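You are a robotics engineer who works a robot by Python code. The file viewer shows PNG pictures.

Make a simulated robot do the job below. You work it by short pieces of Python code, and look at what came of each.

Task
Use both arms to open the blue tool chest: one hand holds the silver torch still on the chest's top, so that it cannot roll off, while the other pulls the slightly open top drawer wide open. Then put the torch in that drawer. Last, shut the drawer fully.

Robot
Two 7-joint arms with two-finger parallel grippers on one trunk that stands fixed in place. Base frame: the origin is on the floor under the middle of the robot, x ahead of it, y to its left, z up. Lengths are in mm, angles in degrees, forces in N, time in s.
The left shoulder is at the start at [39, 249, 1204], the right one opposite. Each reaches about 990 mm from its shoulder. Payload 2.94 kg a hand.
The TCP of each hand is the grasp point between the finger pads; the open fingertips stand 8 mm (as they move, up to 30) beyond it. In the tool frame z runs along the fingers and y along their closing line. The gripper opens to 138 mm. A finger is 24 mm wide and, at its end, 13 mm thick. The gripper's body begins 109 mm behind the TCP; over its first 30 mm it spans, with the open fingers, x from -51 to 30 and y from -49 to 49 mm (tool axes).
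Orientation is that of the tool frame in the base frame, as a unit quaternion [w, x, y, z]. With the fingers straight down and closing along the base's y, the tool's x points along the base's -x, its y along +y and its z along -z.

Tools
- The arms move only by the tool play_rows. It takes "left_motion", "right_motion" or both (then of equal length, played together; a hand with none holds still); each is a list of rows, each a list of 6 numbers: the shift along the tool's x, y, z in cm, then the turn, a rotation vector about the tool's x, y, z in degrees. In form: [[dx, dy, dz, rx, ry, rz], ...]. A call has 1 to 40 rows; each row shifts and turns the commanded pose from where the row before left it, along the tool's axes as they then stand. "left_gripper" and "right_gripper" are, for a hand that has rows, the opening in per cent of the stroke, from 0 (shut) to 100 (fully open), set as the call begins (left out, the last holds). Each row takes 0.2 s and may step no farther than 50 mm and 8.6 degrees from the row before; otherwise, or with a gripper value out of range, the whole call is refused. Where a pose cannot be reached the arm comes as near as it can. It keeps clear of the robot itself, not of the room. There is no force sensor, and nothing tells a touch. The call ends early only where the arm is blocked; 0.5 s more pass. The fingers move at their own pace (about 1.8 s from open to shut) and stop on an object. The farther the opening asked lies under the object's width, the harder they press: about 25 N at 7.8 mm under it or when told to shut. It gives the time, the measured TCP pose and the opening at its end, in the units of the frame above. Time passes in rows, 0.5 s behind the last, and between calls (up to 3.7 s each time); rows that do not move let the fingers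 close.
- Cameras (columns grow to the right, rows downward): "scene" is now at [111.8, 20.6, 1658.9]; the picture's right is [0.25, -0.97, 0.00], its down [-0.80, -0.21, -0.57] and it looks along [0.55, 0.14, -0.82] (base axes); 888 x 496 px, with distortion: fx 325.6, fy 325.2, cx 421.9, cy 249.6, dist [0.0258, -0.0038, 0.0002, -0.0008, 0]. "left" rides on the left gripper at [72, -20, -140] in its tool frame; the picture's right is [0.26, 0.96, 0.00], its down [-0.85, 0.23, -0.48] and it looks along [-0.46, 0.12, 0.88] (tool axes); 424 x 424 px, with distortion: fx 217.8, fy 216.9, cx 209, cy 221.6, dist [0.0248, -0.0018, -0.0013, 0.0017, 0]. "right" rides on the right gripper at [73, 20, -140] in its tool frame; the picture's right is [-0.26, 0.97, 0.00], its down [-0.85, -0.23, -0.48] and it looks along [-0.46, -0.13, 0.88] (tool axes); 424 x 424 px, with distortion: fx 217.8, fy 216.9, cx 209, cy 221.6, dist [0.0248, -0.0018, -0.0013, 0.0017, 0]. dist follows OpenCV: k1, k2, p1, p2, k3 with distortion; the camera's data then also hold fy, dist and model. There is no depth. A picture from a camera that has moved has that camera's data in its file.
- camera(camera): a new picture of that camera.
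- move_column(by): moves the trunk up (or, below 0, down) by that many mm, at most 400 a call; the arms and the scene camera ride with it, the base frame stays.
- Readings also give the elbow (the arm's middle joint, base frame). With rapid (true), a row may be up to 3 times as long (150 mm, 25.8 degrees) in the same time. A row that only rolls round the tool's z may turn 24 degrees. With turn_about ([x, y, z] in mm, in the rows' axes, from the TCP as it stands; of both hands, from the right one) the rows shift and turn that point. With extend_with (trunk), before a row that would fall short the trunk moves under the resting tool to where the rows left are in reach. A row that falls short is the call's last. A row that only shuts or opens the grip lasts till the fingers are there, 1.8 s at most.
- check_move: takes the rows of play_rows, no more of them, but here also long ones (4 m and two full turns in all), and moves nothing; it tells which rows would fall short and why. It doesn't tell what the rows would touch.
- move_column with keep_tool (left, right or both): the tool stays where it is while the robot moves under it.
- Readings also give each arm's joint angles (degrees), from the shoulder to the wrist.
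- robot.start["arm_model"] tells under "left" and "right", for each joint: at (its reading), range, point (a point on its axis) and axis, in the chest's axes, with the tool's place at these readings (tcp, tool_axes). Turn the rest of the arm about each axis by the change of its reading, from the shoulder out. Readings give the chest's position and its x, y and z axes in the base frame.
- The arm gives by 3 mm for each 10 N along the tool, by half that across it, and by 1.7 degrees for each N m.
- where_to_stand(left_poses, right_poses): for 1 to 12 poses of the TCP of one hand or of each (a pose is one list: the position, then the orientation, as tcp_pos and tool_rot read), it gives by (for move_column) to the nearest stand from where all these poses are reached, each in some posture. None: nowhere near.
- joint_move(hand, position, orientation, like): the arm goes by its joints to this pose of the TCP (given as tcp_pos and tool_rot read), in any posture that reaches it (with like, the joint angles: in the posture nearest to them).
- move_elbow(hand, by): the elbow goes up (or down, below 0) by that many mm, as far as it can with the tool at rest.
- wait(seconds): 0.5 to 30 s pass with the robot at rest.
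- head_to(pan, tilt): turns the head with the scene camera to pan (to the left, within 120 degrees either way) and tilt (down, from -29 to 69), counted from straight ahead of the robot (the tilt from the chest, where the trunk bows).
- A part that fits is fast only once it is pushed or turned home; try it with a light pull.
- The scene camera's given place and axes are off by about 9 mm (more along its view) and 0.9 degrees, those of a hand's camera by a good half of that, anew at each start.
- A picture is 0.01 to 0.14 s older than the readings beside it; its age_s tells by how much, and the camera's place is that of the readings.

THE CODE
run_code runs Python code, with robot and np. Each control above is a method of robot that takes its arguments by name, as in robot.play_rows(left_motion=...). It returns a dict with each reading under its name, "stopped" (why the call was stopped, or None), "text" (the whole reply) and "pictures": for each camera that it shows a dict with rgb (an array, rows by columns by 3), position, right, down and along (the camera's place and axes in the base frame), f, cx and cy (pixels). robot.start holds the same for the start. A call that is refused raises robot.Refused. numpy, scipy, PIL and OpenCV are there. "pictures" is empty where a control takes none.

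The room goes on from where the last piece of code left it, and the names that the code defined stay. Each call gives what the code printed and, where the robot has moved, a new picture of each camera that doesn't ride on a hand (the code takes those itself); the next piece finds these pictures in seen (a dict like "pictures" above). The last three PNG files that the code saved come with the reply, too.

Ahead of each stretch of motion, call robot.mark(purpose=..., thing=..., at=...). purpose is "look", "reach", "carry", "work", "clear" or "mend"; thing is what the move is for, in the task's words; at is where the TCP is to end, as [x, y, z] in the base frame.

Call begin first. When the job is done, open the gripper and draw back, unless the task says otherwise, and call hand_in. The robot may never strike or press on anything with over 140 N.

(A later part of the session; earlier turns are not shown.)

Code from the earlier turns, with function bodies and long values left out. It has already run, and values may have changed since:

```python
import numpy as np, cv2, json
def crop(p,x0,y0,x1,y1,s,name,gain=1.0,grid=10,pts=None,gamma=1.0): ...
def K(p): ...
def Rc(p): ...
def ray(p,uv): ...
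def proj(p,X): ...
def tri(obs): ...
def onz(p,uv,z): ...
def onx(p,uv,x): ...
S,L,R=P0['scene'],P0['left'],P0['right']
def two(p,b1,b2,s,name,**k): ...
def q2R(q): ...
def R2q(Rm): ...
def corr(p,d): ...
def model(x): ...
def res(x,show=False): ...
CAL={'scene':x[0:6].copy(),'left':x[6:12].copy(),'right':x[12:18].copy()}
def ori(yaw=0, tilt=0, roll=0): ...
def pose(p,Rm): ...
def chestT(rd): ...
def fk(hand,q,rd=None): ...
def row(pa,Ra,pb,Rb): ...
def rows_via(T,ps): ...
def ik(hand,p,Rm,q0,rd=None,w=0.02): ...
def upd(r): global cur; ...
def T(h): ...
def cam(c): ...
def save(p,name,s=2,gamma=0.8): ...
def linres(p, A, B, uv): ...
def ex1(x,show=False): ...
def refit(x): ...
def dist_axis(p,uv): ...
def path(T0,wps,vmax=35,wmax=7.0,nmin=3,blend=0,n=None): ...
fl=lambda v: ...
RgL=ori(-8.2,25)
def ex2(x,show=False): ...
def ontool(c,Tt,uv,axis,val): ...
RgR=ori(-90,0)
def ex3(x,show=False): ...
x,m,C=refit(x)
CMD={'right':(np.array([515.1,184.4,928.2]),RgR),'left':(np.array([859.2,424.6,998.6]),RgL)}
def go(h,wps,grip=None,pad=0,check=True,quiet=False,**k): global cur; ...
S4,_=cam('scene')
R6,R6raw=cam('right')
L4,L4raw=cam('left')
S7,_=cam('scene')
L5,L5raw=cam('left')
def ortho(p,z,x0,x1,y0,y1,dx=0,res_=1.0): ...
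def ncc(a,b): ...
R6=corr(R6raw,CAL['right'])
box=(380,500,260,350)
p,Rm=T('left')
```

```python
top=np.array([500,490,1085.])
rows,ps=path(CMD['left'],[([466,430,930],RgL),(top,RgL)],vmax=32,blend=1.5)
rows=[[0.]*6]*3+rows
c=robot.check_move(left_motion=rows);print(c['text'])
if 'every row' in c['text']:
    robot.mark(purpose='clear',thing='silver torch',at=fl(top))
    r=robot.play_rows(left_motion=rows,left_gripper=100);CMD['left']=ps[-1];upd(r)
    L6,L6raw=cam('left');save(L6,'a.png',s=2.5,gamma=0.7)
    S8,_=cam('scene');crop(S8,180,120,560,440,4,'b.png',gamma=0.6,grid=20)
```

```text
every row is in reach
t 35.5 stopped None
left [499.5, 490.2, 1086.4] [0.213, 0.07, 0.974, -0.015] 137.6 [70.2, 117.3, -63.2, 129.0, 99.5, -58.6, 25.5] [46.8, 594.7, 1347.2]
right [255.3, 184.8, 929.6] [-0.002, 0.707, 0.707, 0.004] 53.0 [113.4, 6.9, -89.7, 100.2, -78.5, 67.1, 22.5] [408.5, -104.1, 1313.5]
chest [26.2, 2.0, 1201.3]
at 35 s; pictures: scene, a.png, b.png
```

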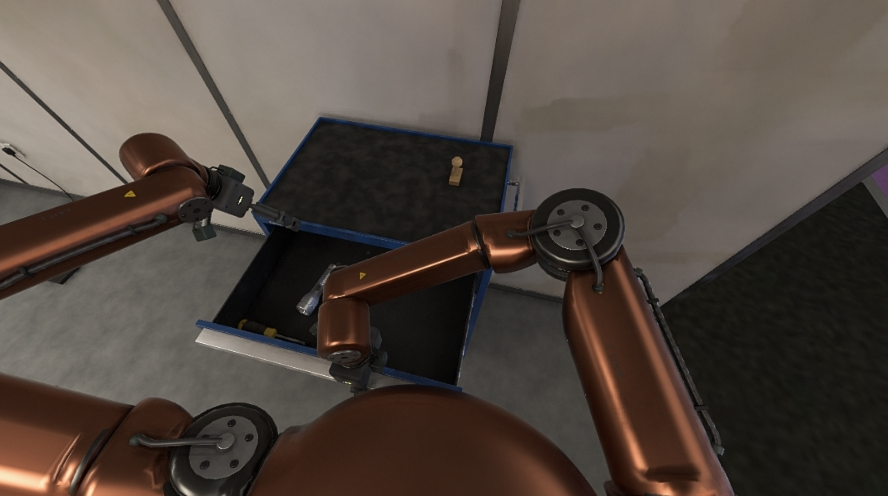

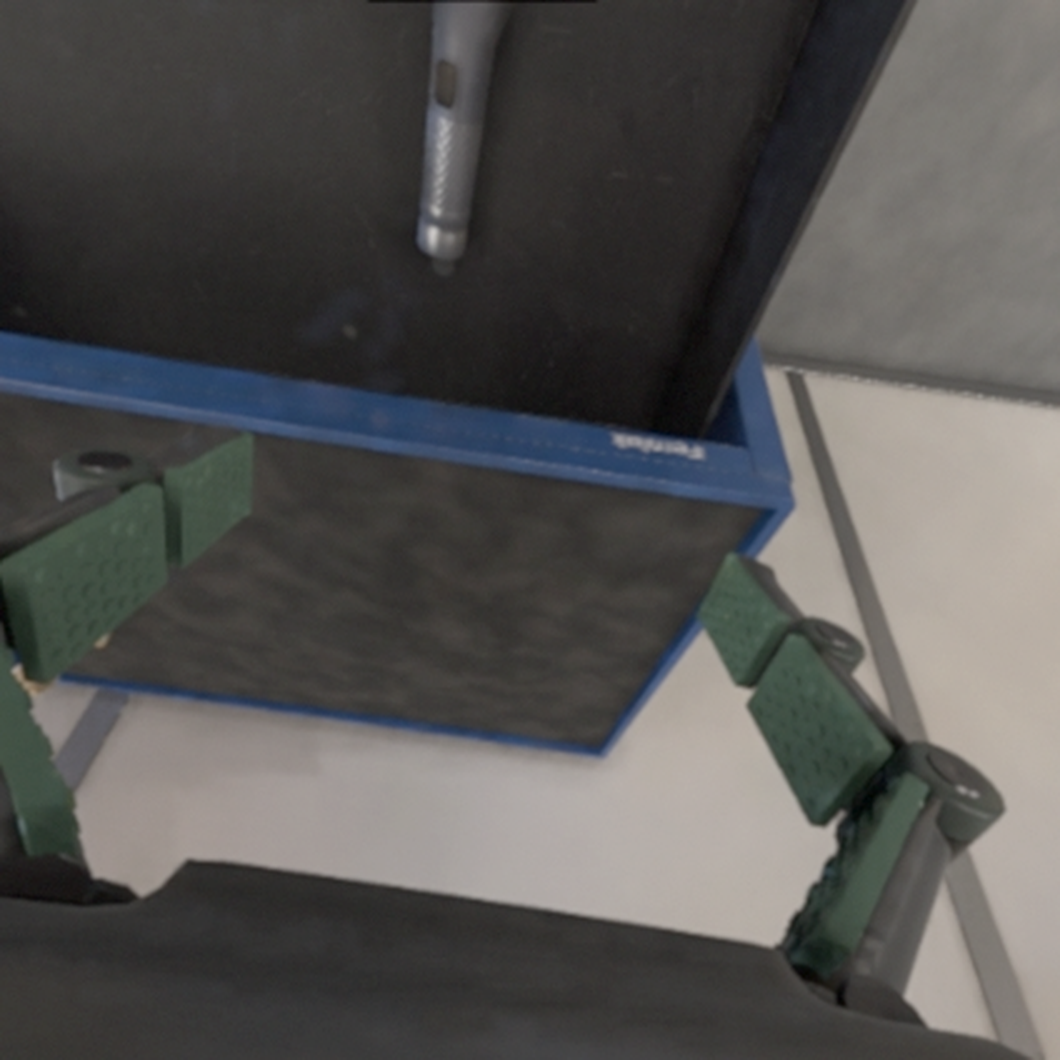

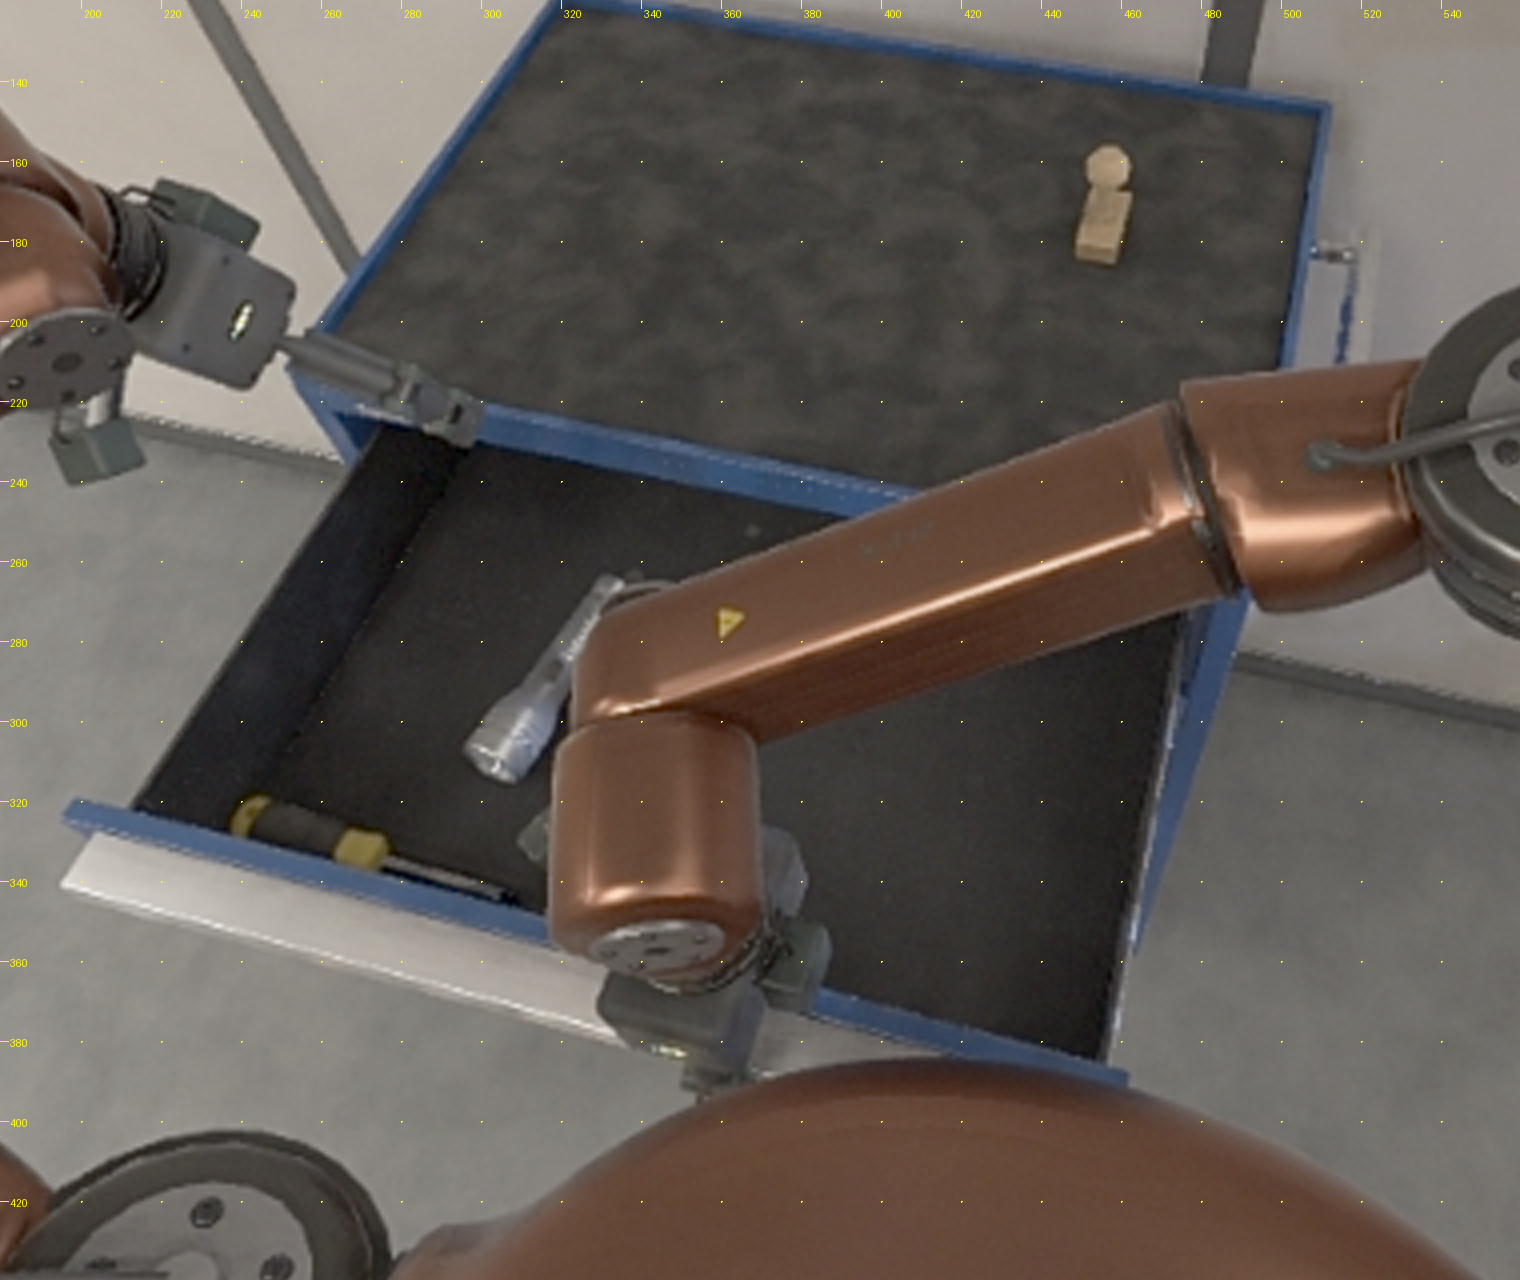

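```python
y0=184.4
rowsA,psA=path(CMD['right'],[([255,y0,970],RgR)],vmax=20)
rowsA=[[0.]*6]*2+rowsA
rowsB,psB=path(psA[-1],[([198,y0,972],RgR),([198,y0,939],RgR)],vmax=16,blend=1.0)
rowsC,psC=path(psB[-1],[([524,y0,939],RgR)],vmax=22)
print(len(rowsA),len(rowsB),len(rowsC));print(np.array([p for p,_ in psB]).round(0).tolist())
c=robot.check_move(right_motion=rowsA+rowsB+rowsC);print(c['text'])
if 'every row' in c['text']:
    robot.mark(purpose='reach',thing='top drawer (front of its handle, to push it shut)',at=[198,y0,939])
    r=robot.play_rows(right_motion=rowsA,right_gripper=50);upd(r);CMD['right']=psA[-1]
    if r['stopped'] is None and r['right_grip_width']>62:
        r=robot.play_rows(right_motion=rowsB,right_gripper=0);upd(r);CMD['right']=psB[-1]
    R7,R7raw=cam('right');save(R7,'a.png',s=2.5,gamma=0.7)
```

```text
6 8 17
[[250.0, 184.0, 970.0], [239.0, 184.0, 971.0], [224.0, 184.0, 971.0], [210.0, 184.0, 971.0], [201.0, 184.0, 966.0], [198.0, 184.0, 955.0], [198.0, 184.0, 944.0], [198.0, 184.0, 939.0]]
every row is in reach
t 38.2 stopped None
left [499.7, 489.4, 1086.3] [0.214, 0.069, 0.974, -0.014] 137.6 [70.2, 117.3, -63.2, 128.9, 99.5, -58.7, 25.5] [46.8, 594.7, 1347.2]
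right [255.4, 182.5, 969.7] [-0.004, 0.707, 0.707, 0.0] 69.1 [115.4, 9.4, -86.1, 100.5, -74.7, 70.4, 20.8] [405.3, -114.9, 1331.2]
chest [25.9, 1.5, 1201.3]
t 40.3 stopped None
left [499.7, 489.4, 1086.3] [0.214, 0.069, 0.974, -0.014] 137.6 [70.2, 117.3, -63.2, 128.9, 99.5, -58.7, 25.5] [46.8, 594.7, 1347.2]
right [198.2, 184.1, 938.9] [-0.004, 0.707, 0.707, -0.001] 0.1 [116.6, 3.4, -87.1, 104.0, -77.8, 66.8, 30.5] [393.6, -77.3, 1323.1]
chest [25.9, 1.6, 1201.3]
at 40 s; pictures: scene, a.png
```

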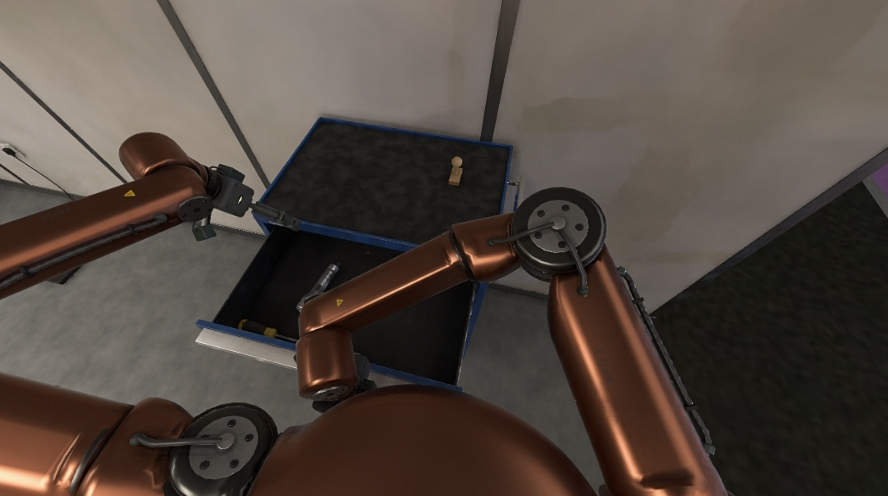

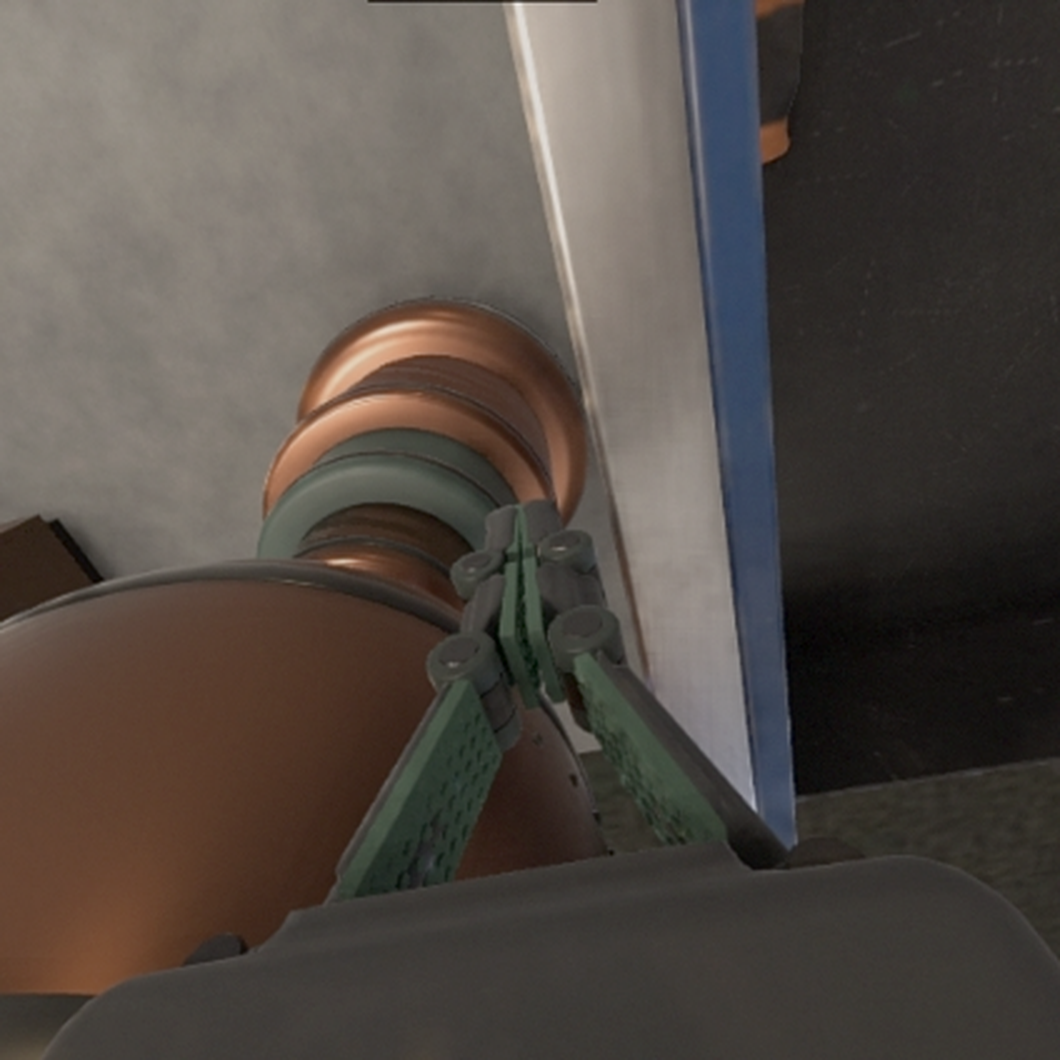

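```python
robot.mark(purpose='work',thing='top drawer (shut it fully)',at=[534,y0,939])
r=go('right',[([526,y0,939],RgR)],vmax=19)
R8,R8raw=cam('right');save(R8,'a.png',s=2.5,gamma=0.7)
L7,L7raw=cam('left');save(L7,'b.png',s=2.5,gamma=0.7)
```

```text
19 rows
t 44.5 stopped None
left [499.1, 490.0, 1087.5] [0.215, 0.07, 0.974, -0.015] 137.6 [69.7, 117.0, -63.6, 129.0, 98.8, -58.1, 25.8] [47.5, 595.5, 1354.1]
right [526.6, 184.4, 937.3] [-0.004, 0.707, 0.707, 0.0] 0.1 [103.6, 10.5, -91.3, 59.9, -73.3, 76.8, -22.9] [428.1, -142.6, 1262.8]
chest [24.2, -0.2, 1205.9]
  cmd [526.  184.4 939. ] err [ 0.6  0.  -1.7] rot err [ 0.3  0.3 -0. ] grip 0.1 None
at 45 s; pictures: scene, a.png, b.png
```

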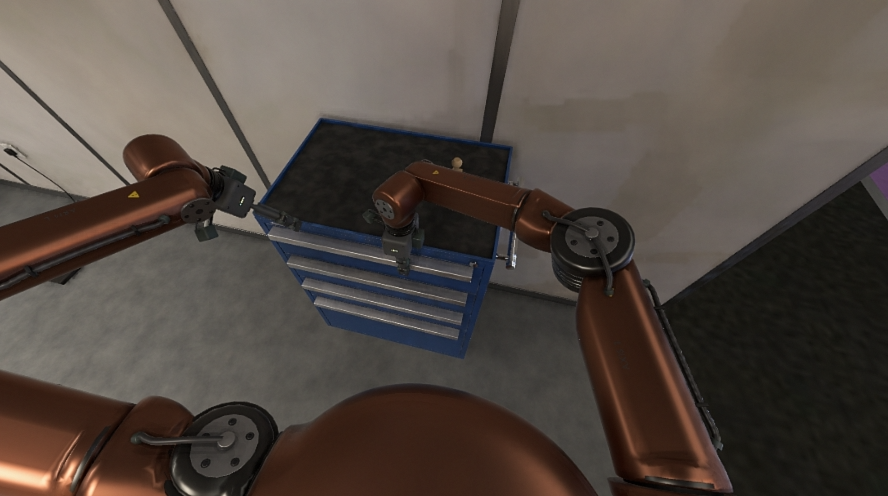

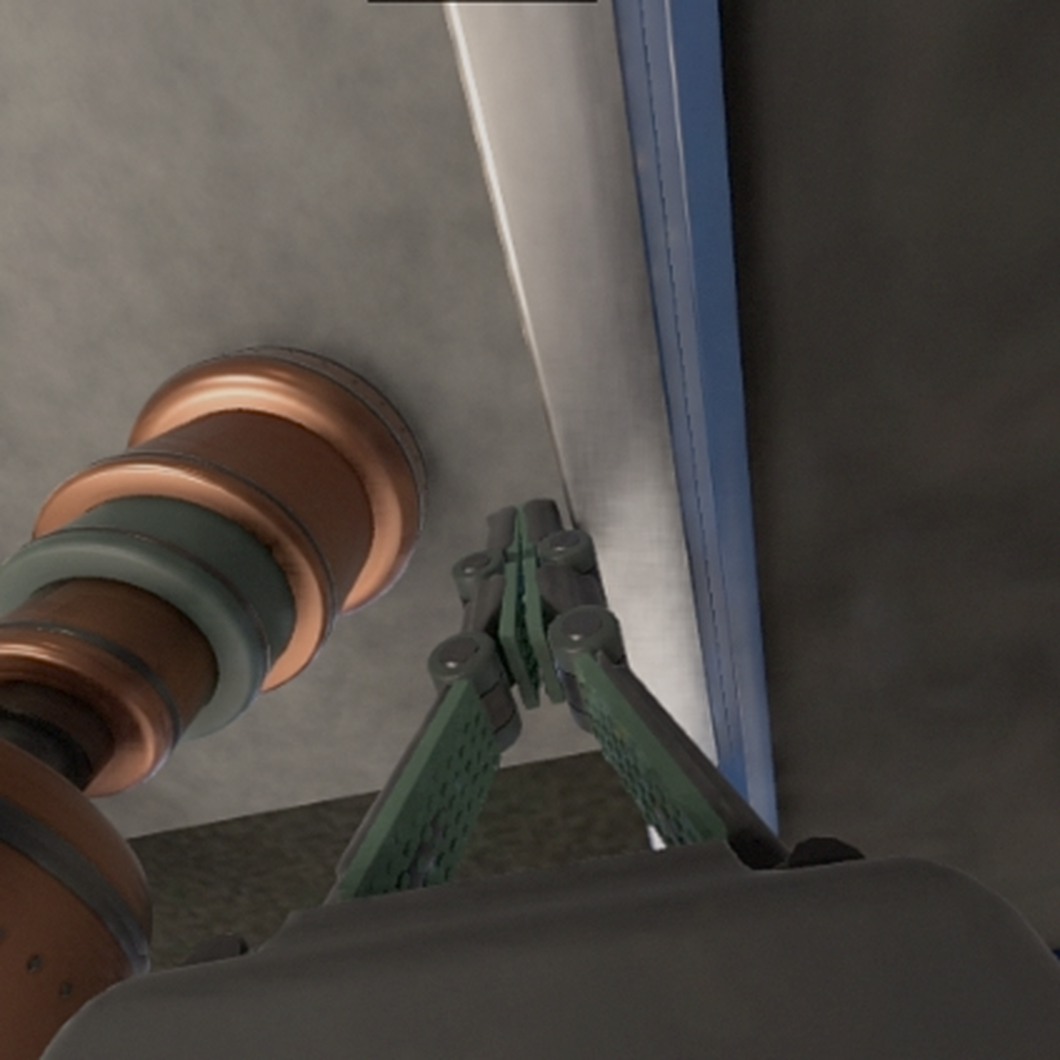

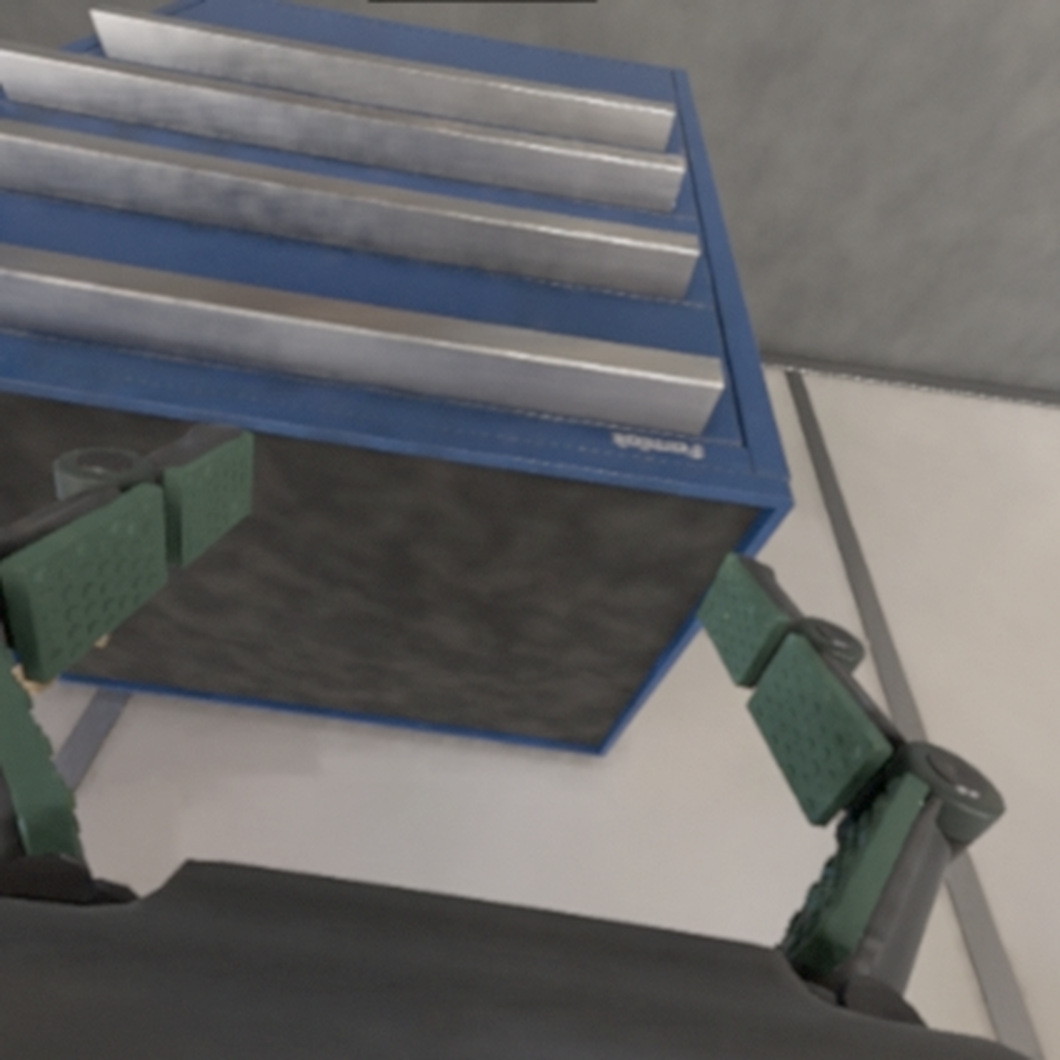

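```python
crop(L7,230,20,330,210,7,'a.png',gamma=0.7)
crop(R8,160,0,310,260,5,'b.png',gamma=0.7)
def ony(p,uv,y):
    o,d=ray(p,uv);return (o+d*(y-o[1])/d[1]).round(1)
for uv in ((289,154.3),(279.3,100.5),(273.7,67.5),(269,44.5)): print(ony(L7,uv,590.6))
print('hdl front',onz(R8,(178,2),m['hz']),onz(R8,(224,190),m['hz']),'hdl back',onz(R8,(244.5,2),m['hz']),onz(R8,(270,190),m['hz']),'top edge',onz(R8,(267,2),m['zt']))
print('before: hdl front',onz(R7,(202,2),m['hz']),onz(R7,(238,190),m['hz']))
```

```text
[544.3 590.6 930.3]
[543.9 590.6 780.1]
[542.8 590.6 635. ]
[545.4 590.6 473.7]
hdl front [540.8 314.3 929.1] [540.9 207.3 929.1] hdl back [574.4 305.1 929.1] [574.4 198.3 929.1] top edge [574.3 291.5 973.3]
before: hdl front [226.9 312.4 929.1] [224.9 204.9 929.1]
at 45 s; pictures: a.png, b.png
```

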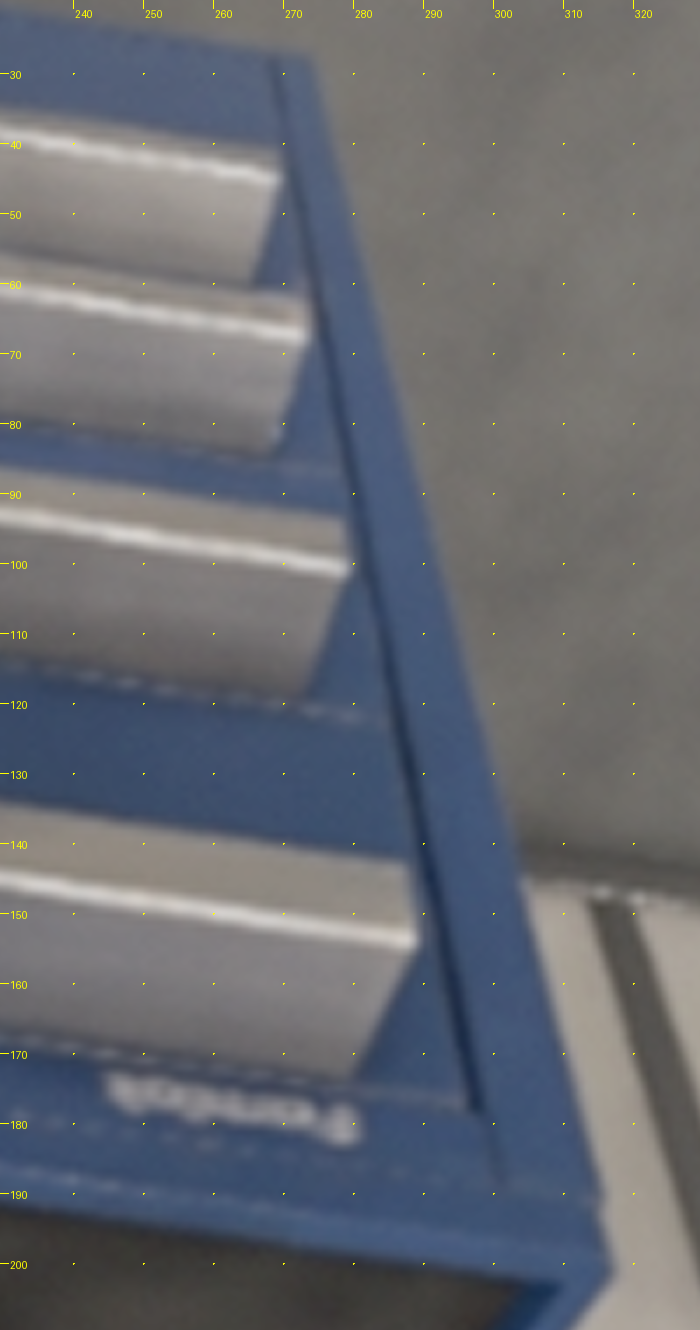

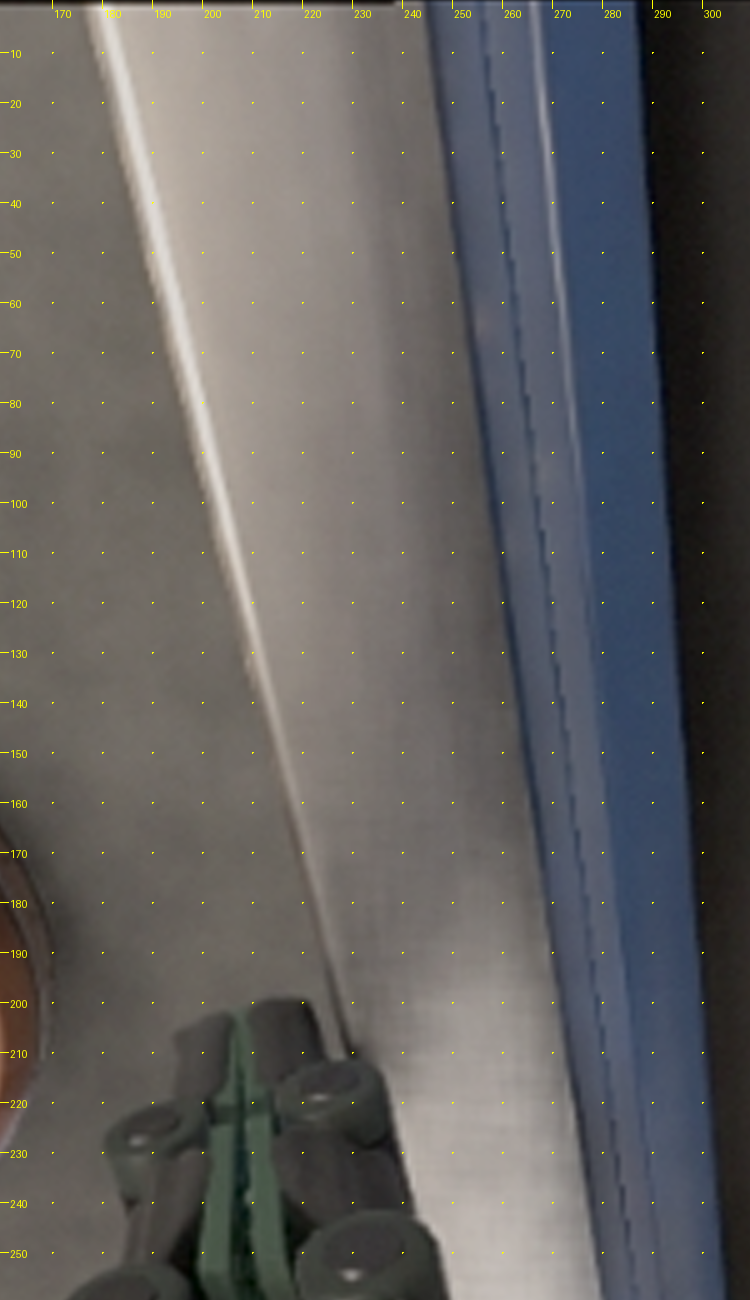

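```python
r=go('right',[([532,y0,939],RgR)],n=2,pad=1,check=False)
L8,L8raw=cam('left')
a=cv2.cvtColor(L7['rgb'],cv2.COLOR_RGB2GRAY).astype(np.float32);b=cv2.cvtColor(L8['rgb'],cv2.COLOR_RGB2GRAY).astype(np.float32)
def edge(g,col,r0,r1):
    pr=g[r0:r1,col-2:col+3].mean(1);i=pr.argmax();return round(r0+i+0.5*(pr[i-1]-pr[i+1])/(pr[i-1]-2*pr[i]+pr[i+1]),2)
print('top handle edge',edge(a,270,145,158),edge(b,270,145,158),'second',edge(a,260,92,104),edge(b,260,92,104))
R9,R9raw=cam('right');save(R9,'a.png',s=2,gamma=0.7)
```

```text
3 rows
t 45.3 stopped None
left [496.9, 489.6, 1086.7] [0.215, 0.069, 0.974, -0.014] 137.6 [69.7, 117.0, -63.6, 129.0, 98.8, -58.1, 25.8] [47.5, 595.5, 1354.1]
right [527.0, 184.4, 937.4] [-0.007, 0.706, 0.708, -0.004] 0.1 [103.4, 10.2, -91.3, 59.0, -72.9, 77.2, -23.7] [428.7, -143.8, 1266.2]
chest [24.1, 0.4, 1205.8]
  cmd [532.  184.4 939. ] err [-5.   0.  -1.6] rot err [0.2 0.9 0.2] grip 0.1 None
top handle edge 151.17 151.51 second 97.76 97.97
at 45 s; pictures: scene, a.png
```

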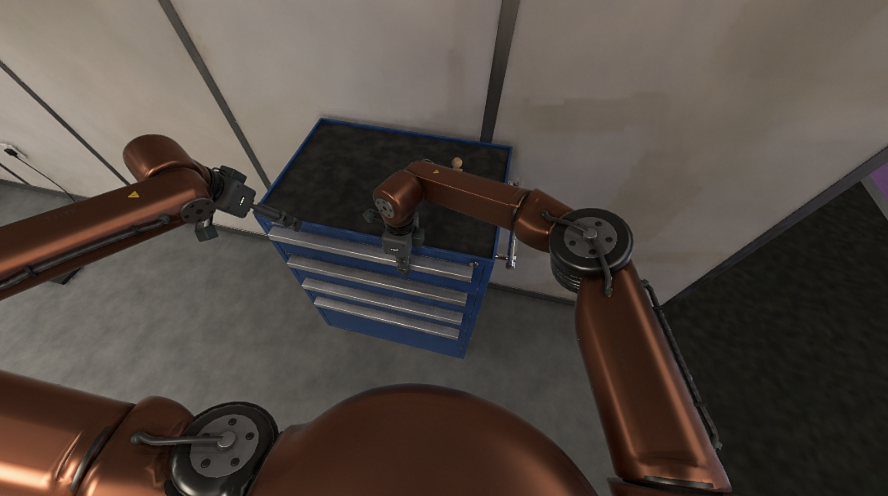

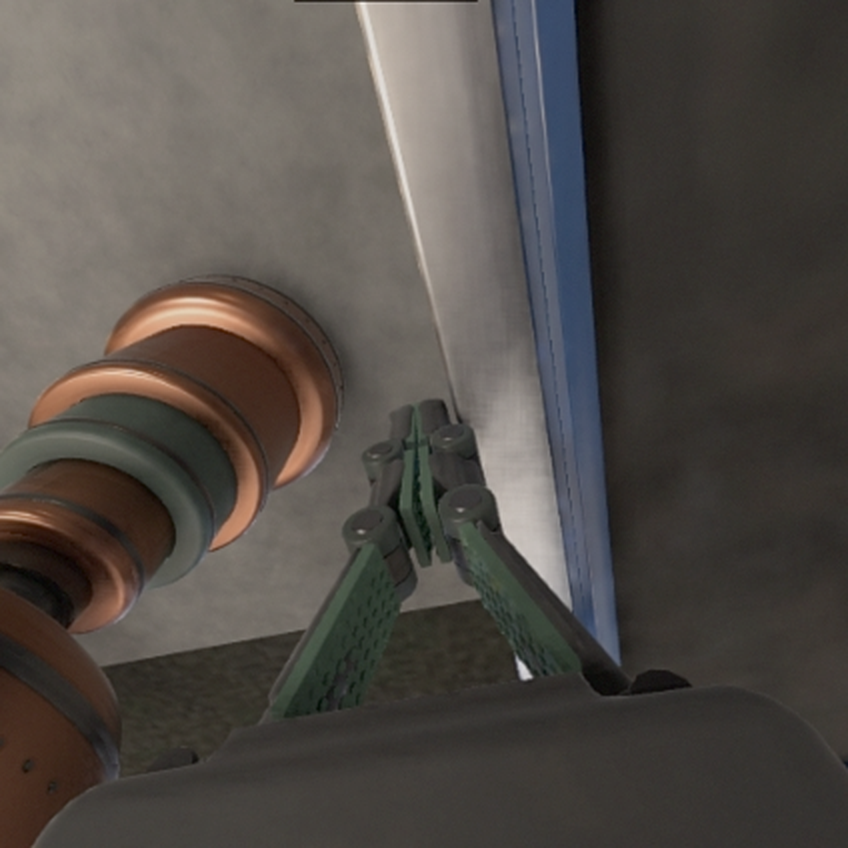

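```python
end=np.array([420,130,1090.])
robot.mark(purpose='clear',thing='top drawer',at=fl(end))
r=go('right',[([496,180,955],RgR)],n=2,quiet=True)
r=go('right',[(end,RgR)],grip=100,vmax=26,pad=1)
S9,_=cam('scene');crop(S9,220,100,560,380,4,'a.png',gamma=0.7,grid=0)
L9,_=cam('left');save(L9,'b.png',s=2,gamma=0.7)
c=cv2.cvtColor(L9['rgb'],cv2.COLOR_RGB2GRAY).astype(np.float32)
print('top handle edge',edge(c,270,145,158),'second',edge(c,260,92,104))
```

```text
cmd [496. 180. 955.] err [ 3.1 -0.7 -0.8] rot err [ 0.3  0.3 -0. ] grip 0.1 None
9 rows
t 48.3 stopped None
left [500.8, 490.6, 1086.0] [0.213, 0.069, 0.974, -0.015] 137.6 [70.0, 117.2, -63.3, 128.9, 99.3, -58.5, 25.5] [44.8, 593.9, 1349.4]
right [421.8, 129.6, 1089.6] [-0.002, 0.709, 0.706, 0.001] 137.8 [115.8, 26.7, -83.5, 87.7, -66.1, 83.1, -7.3] [414.6, -222.6, 1373.2]
chest [26.5, 0.5, 1202.6]
  cmd [ 420.  130. 1090.] err [ 1.8 -0.4 -0.4] rot err [ 0.2  0.1 -0.2] grip 137.8 None
top handle edge 151.0 second 97.62
at 48 s; pictures: scene, a.png, b.png
```

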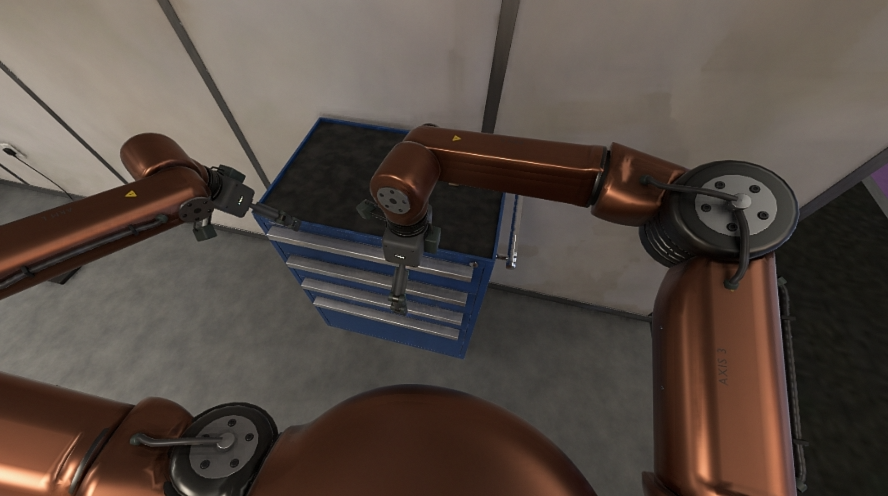

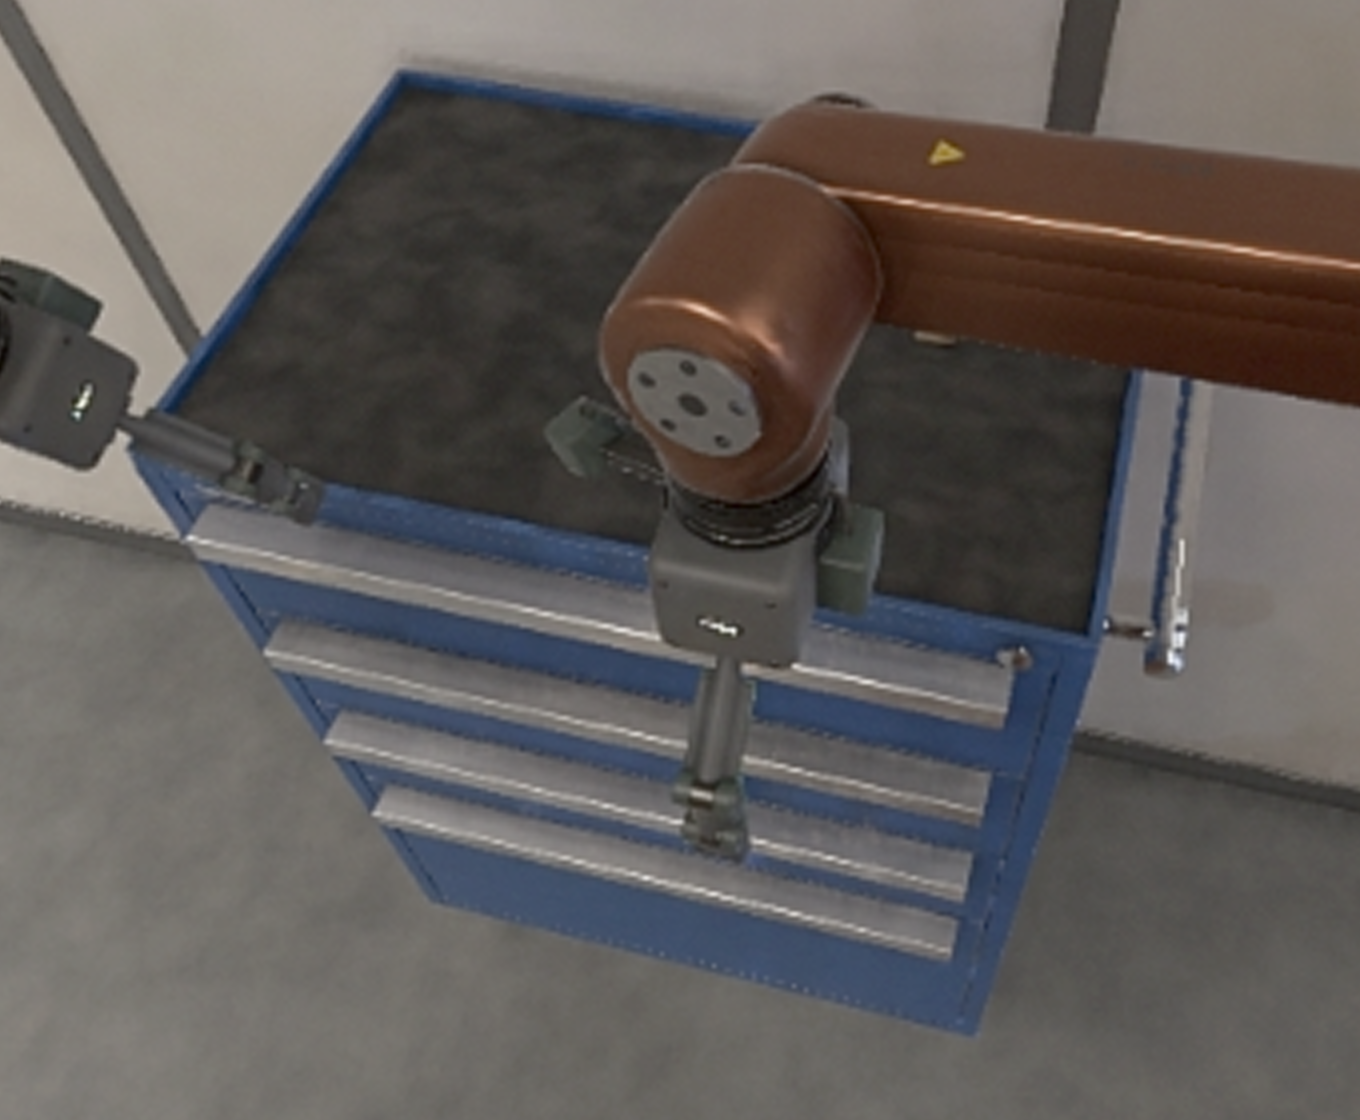

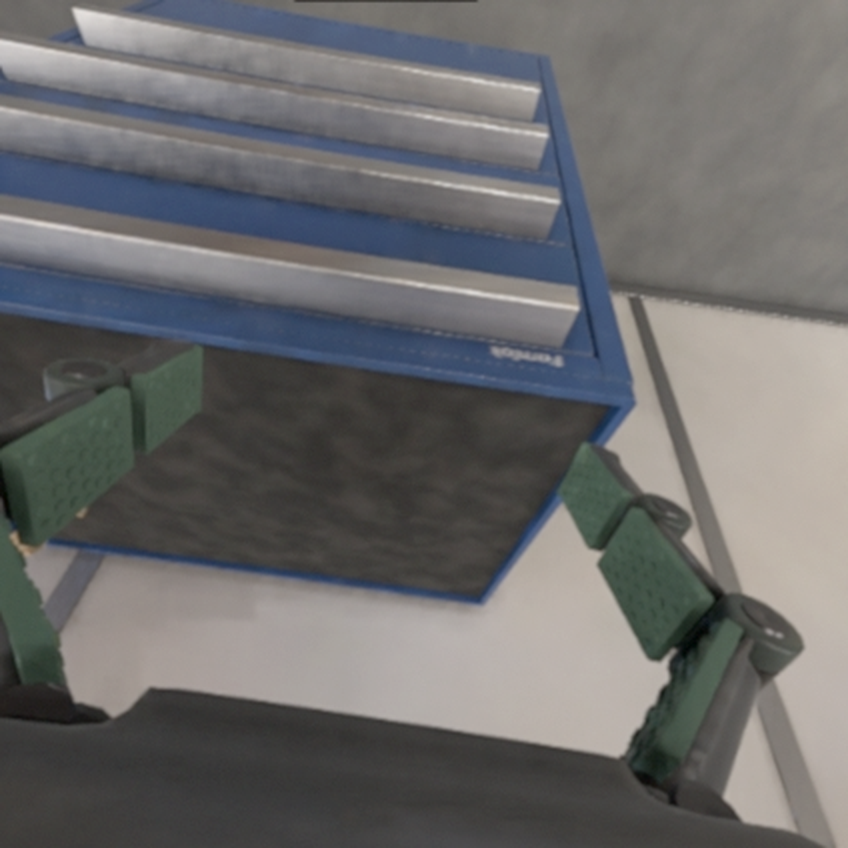

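Request:
hand_in()

```text
Handed in.
```

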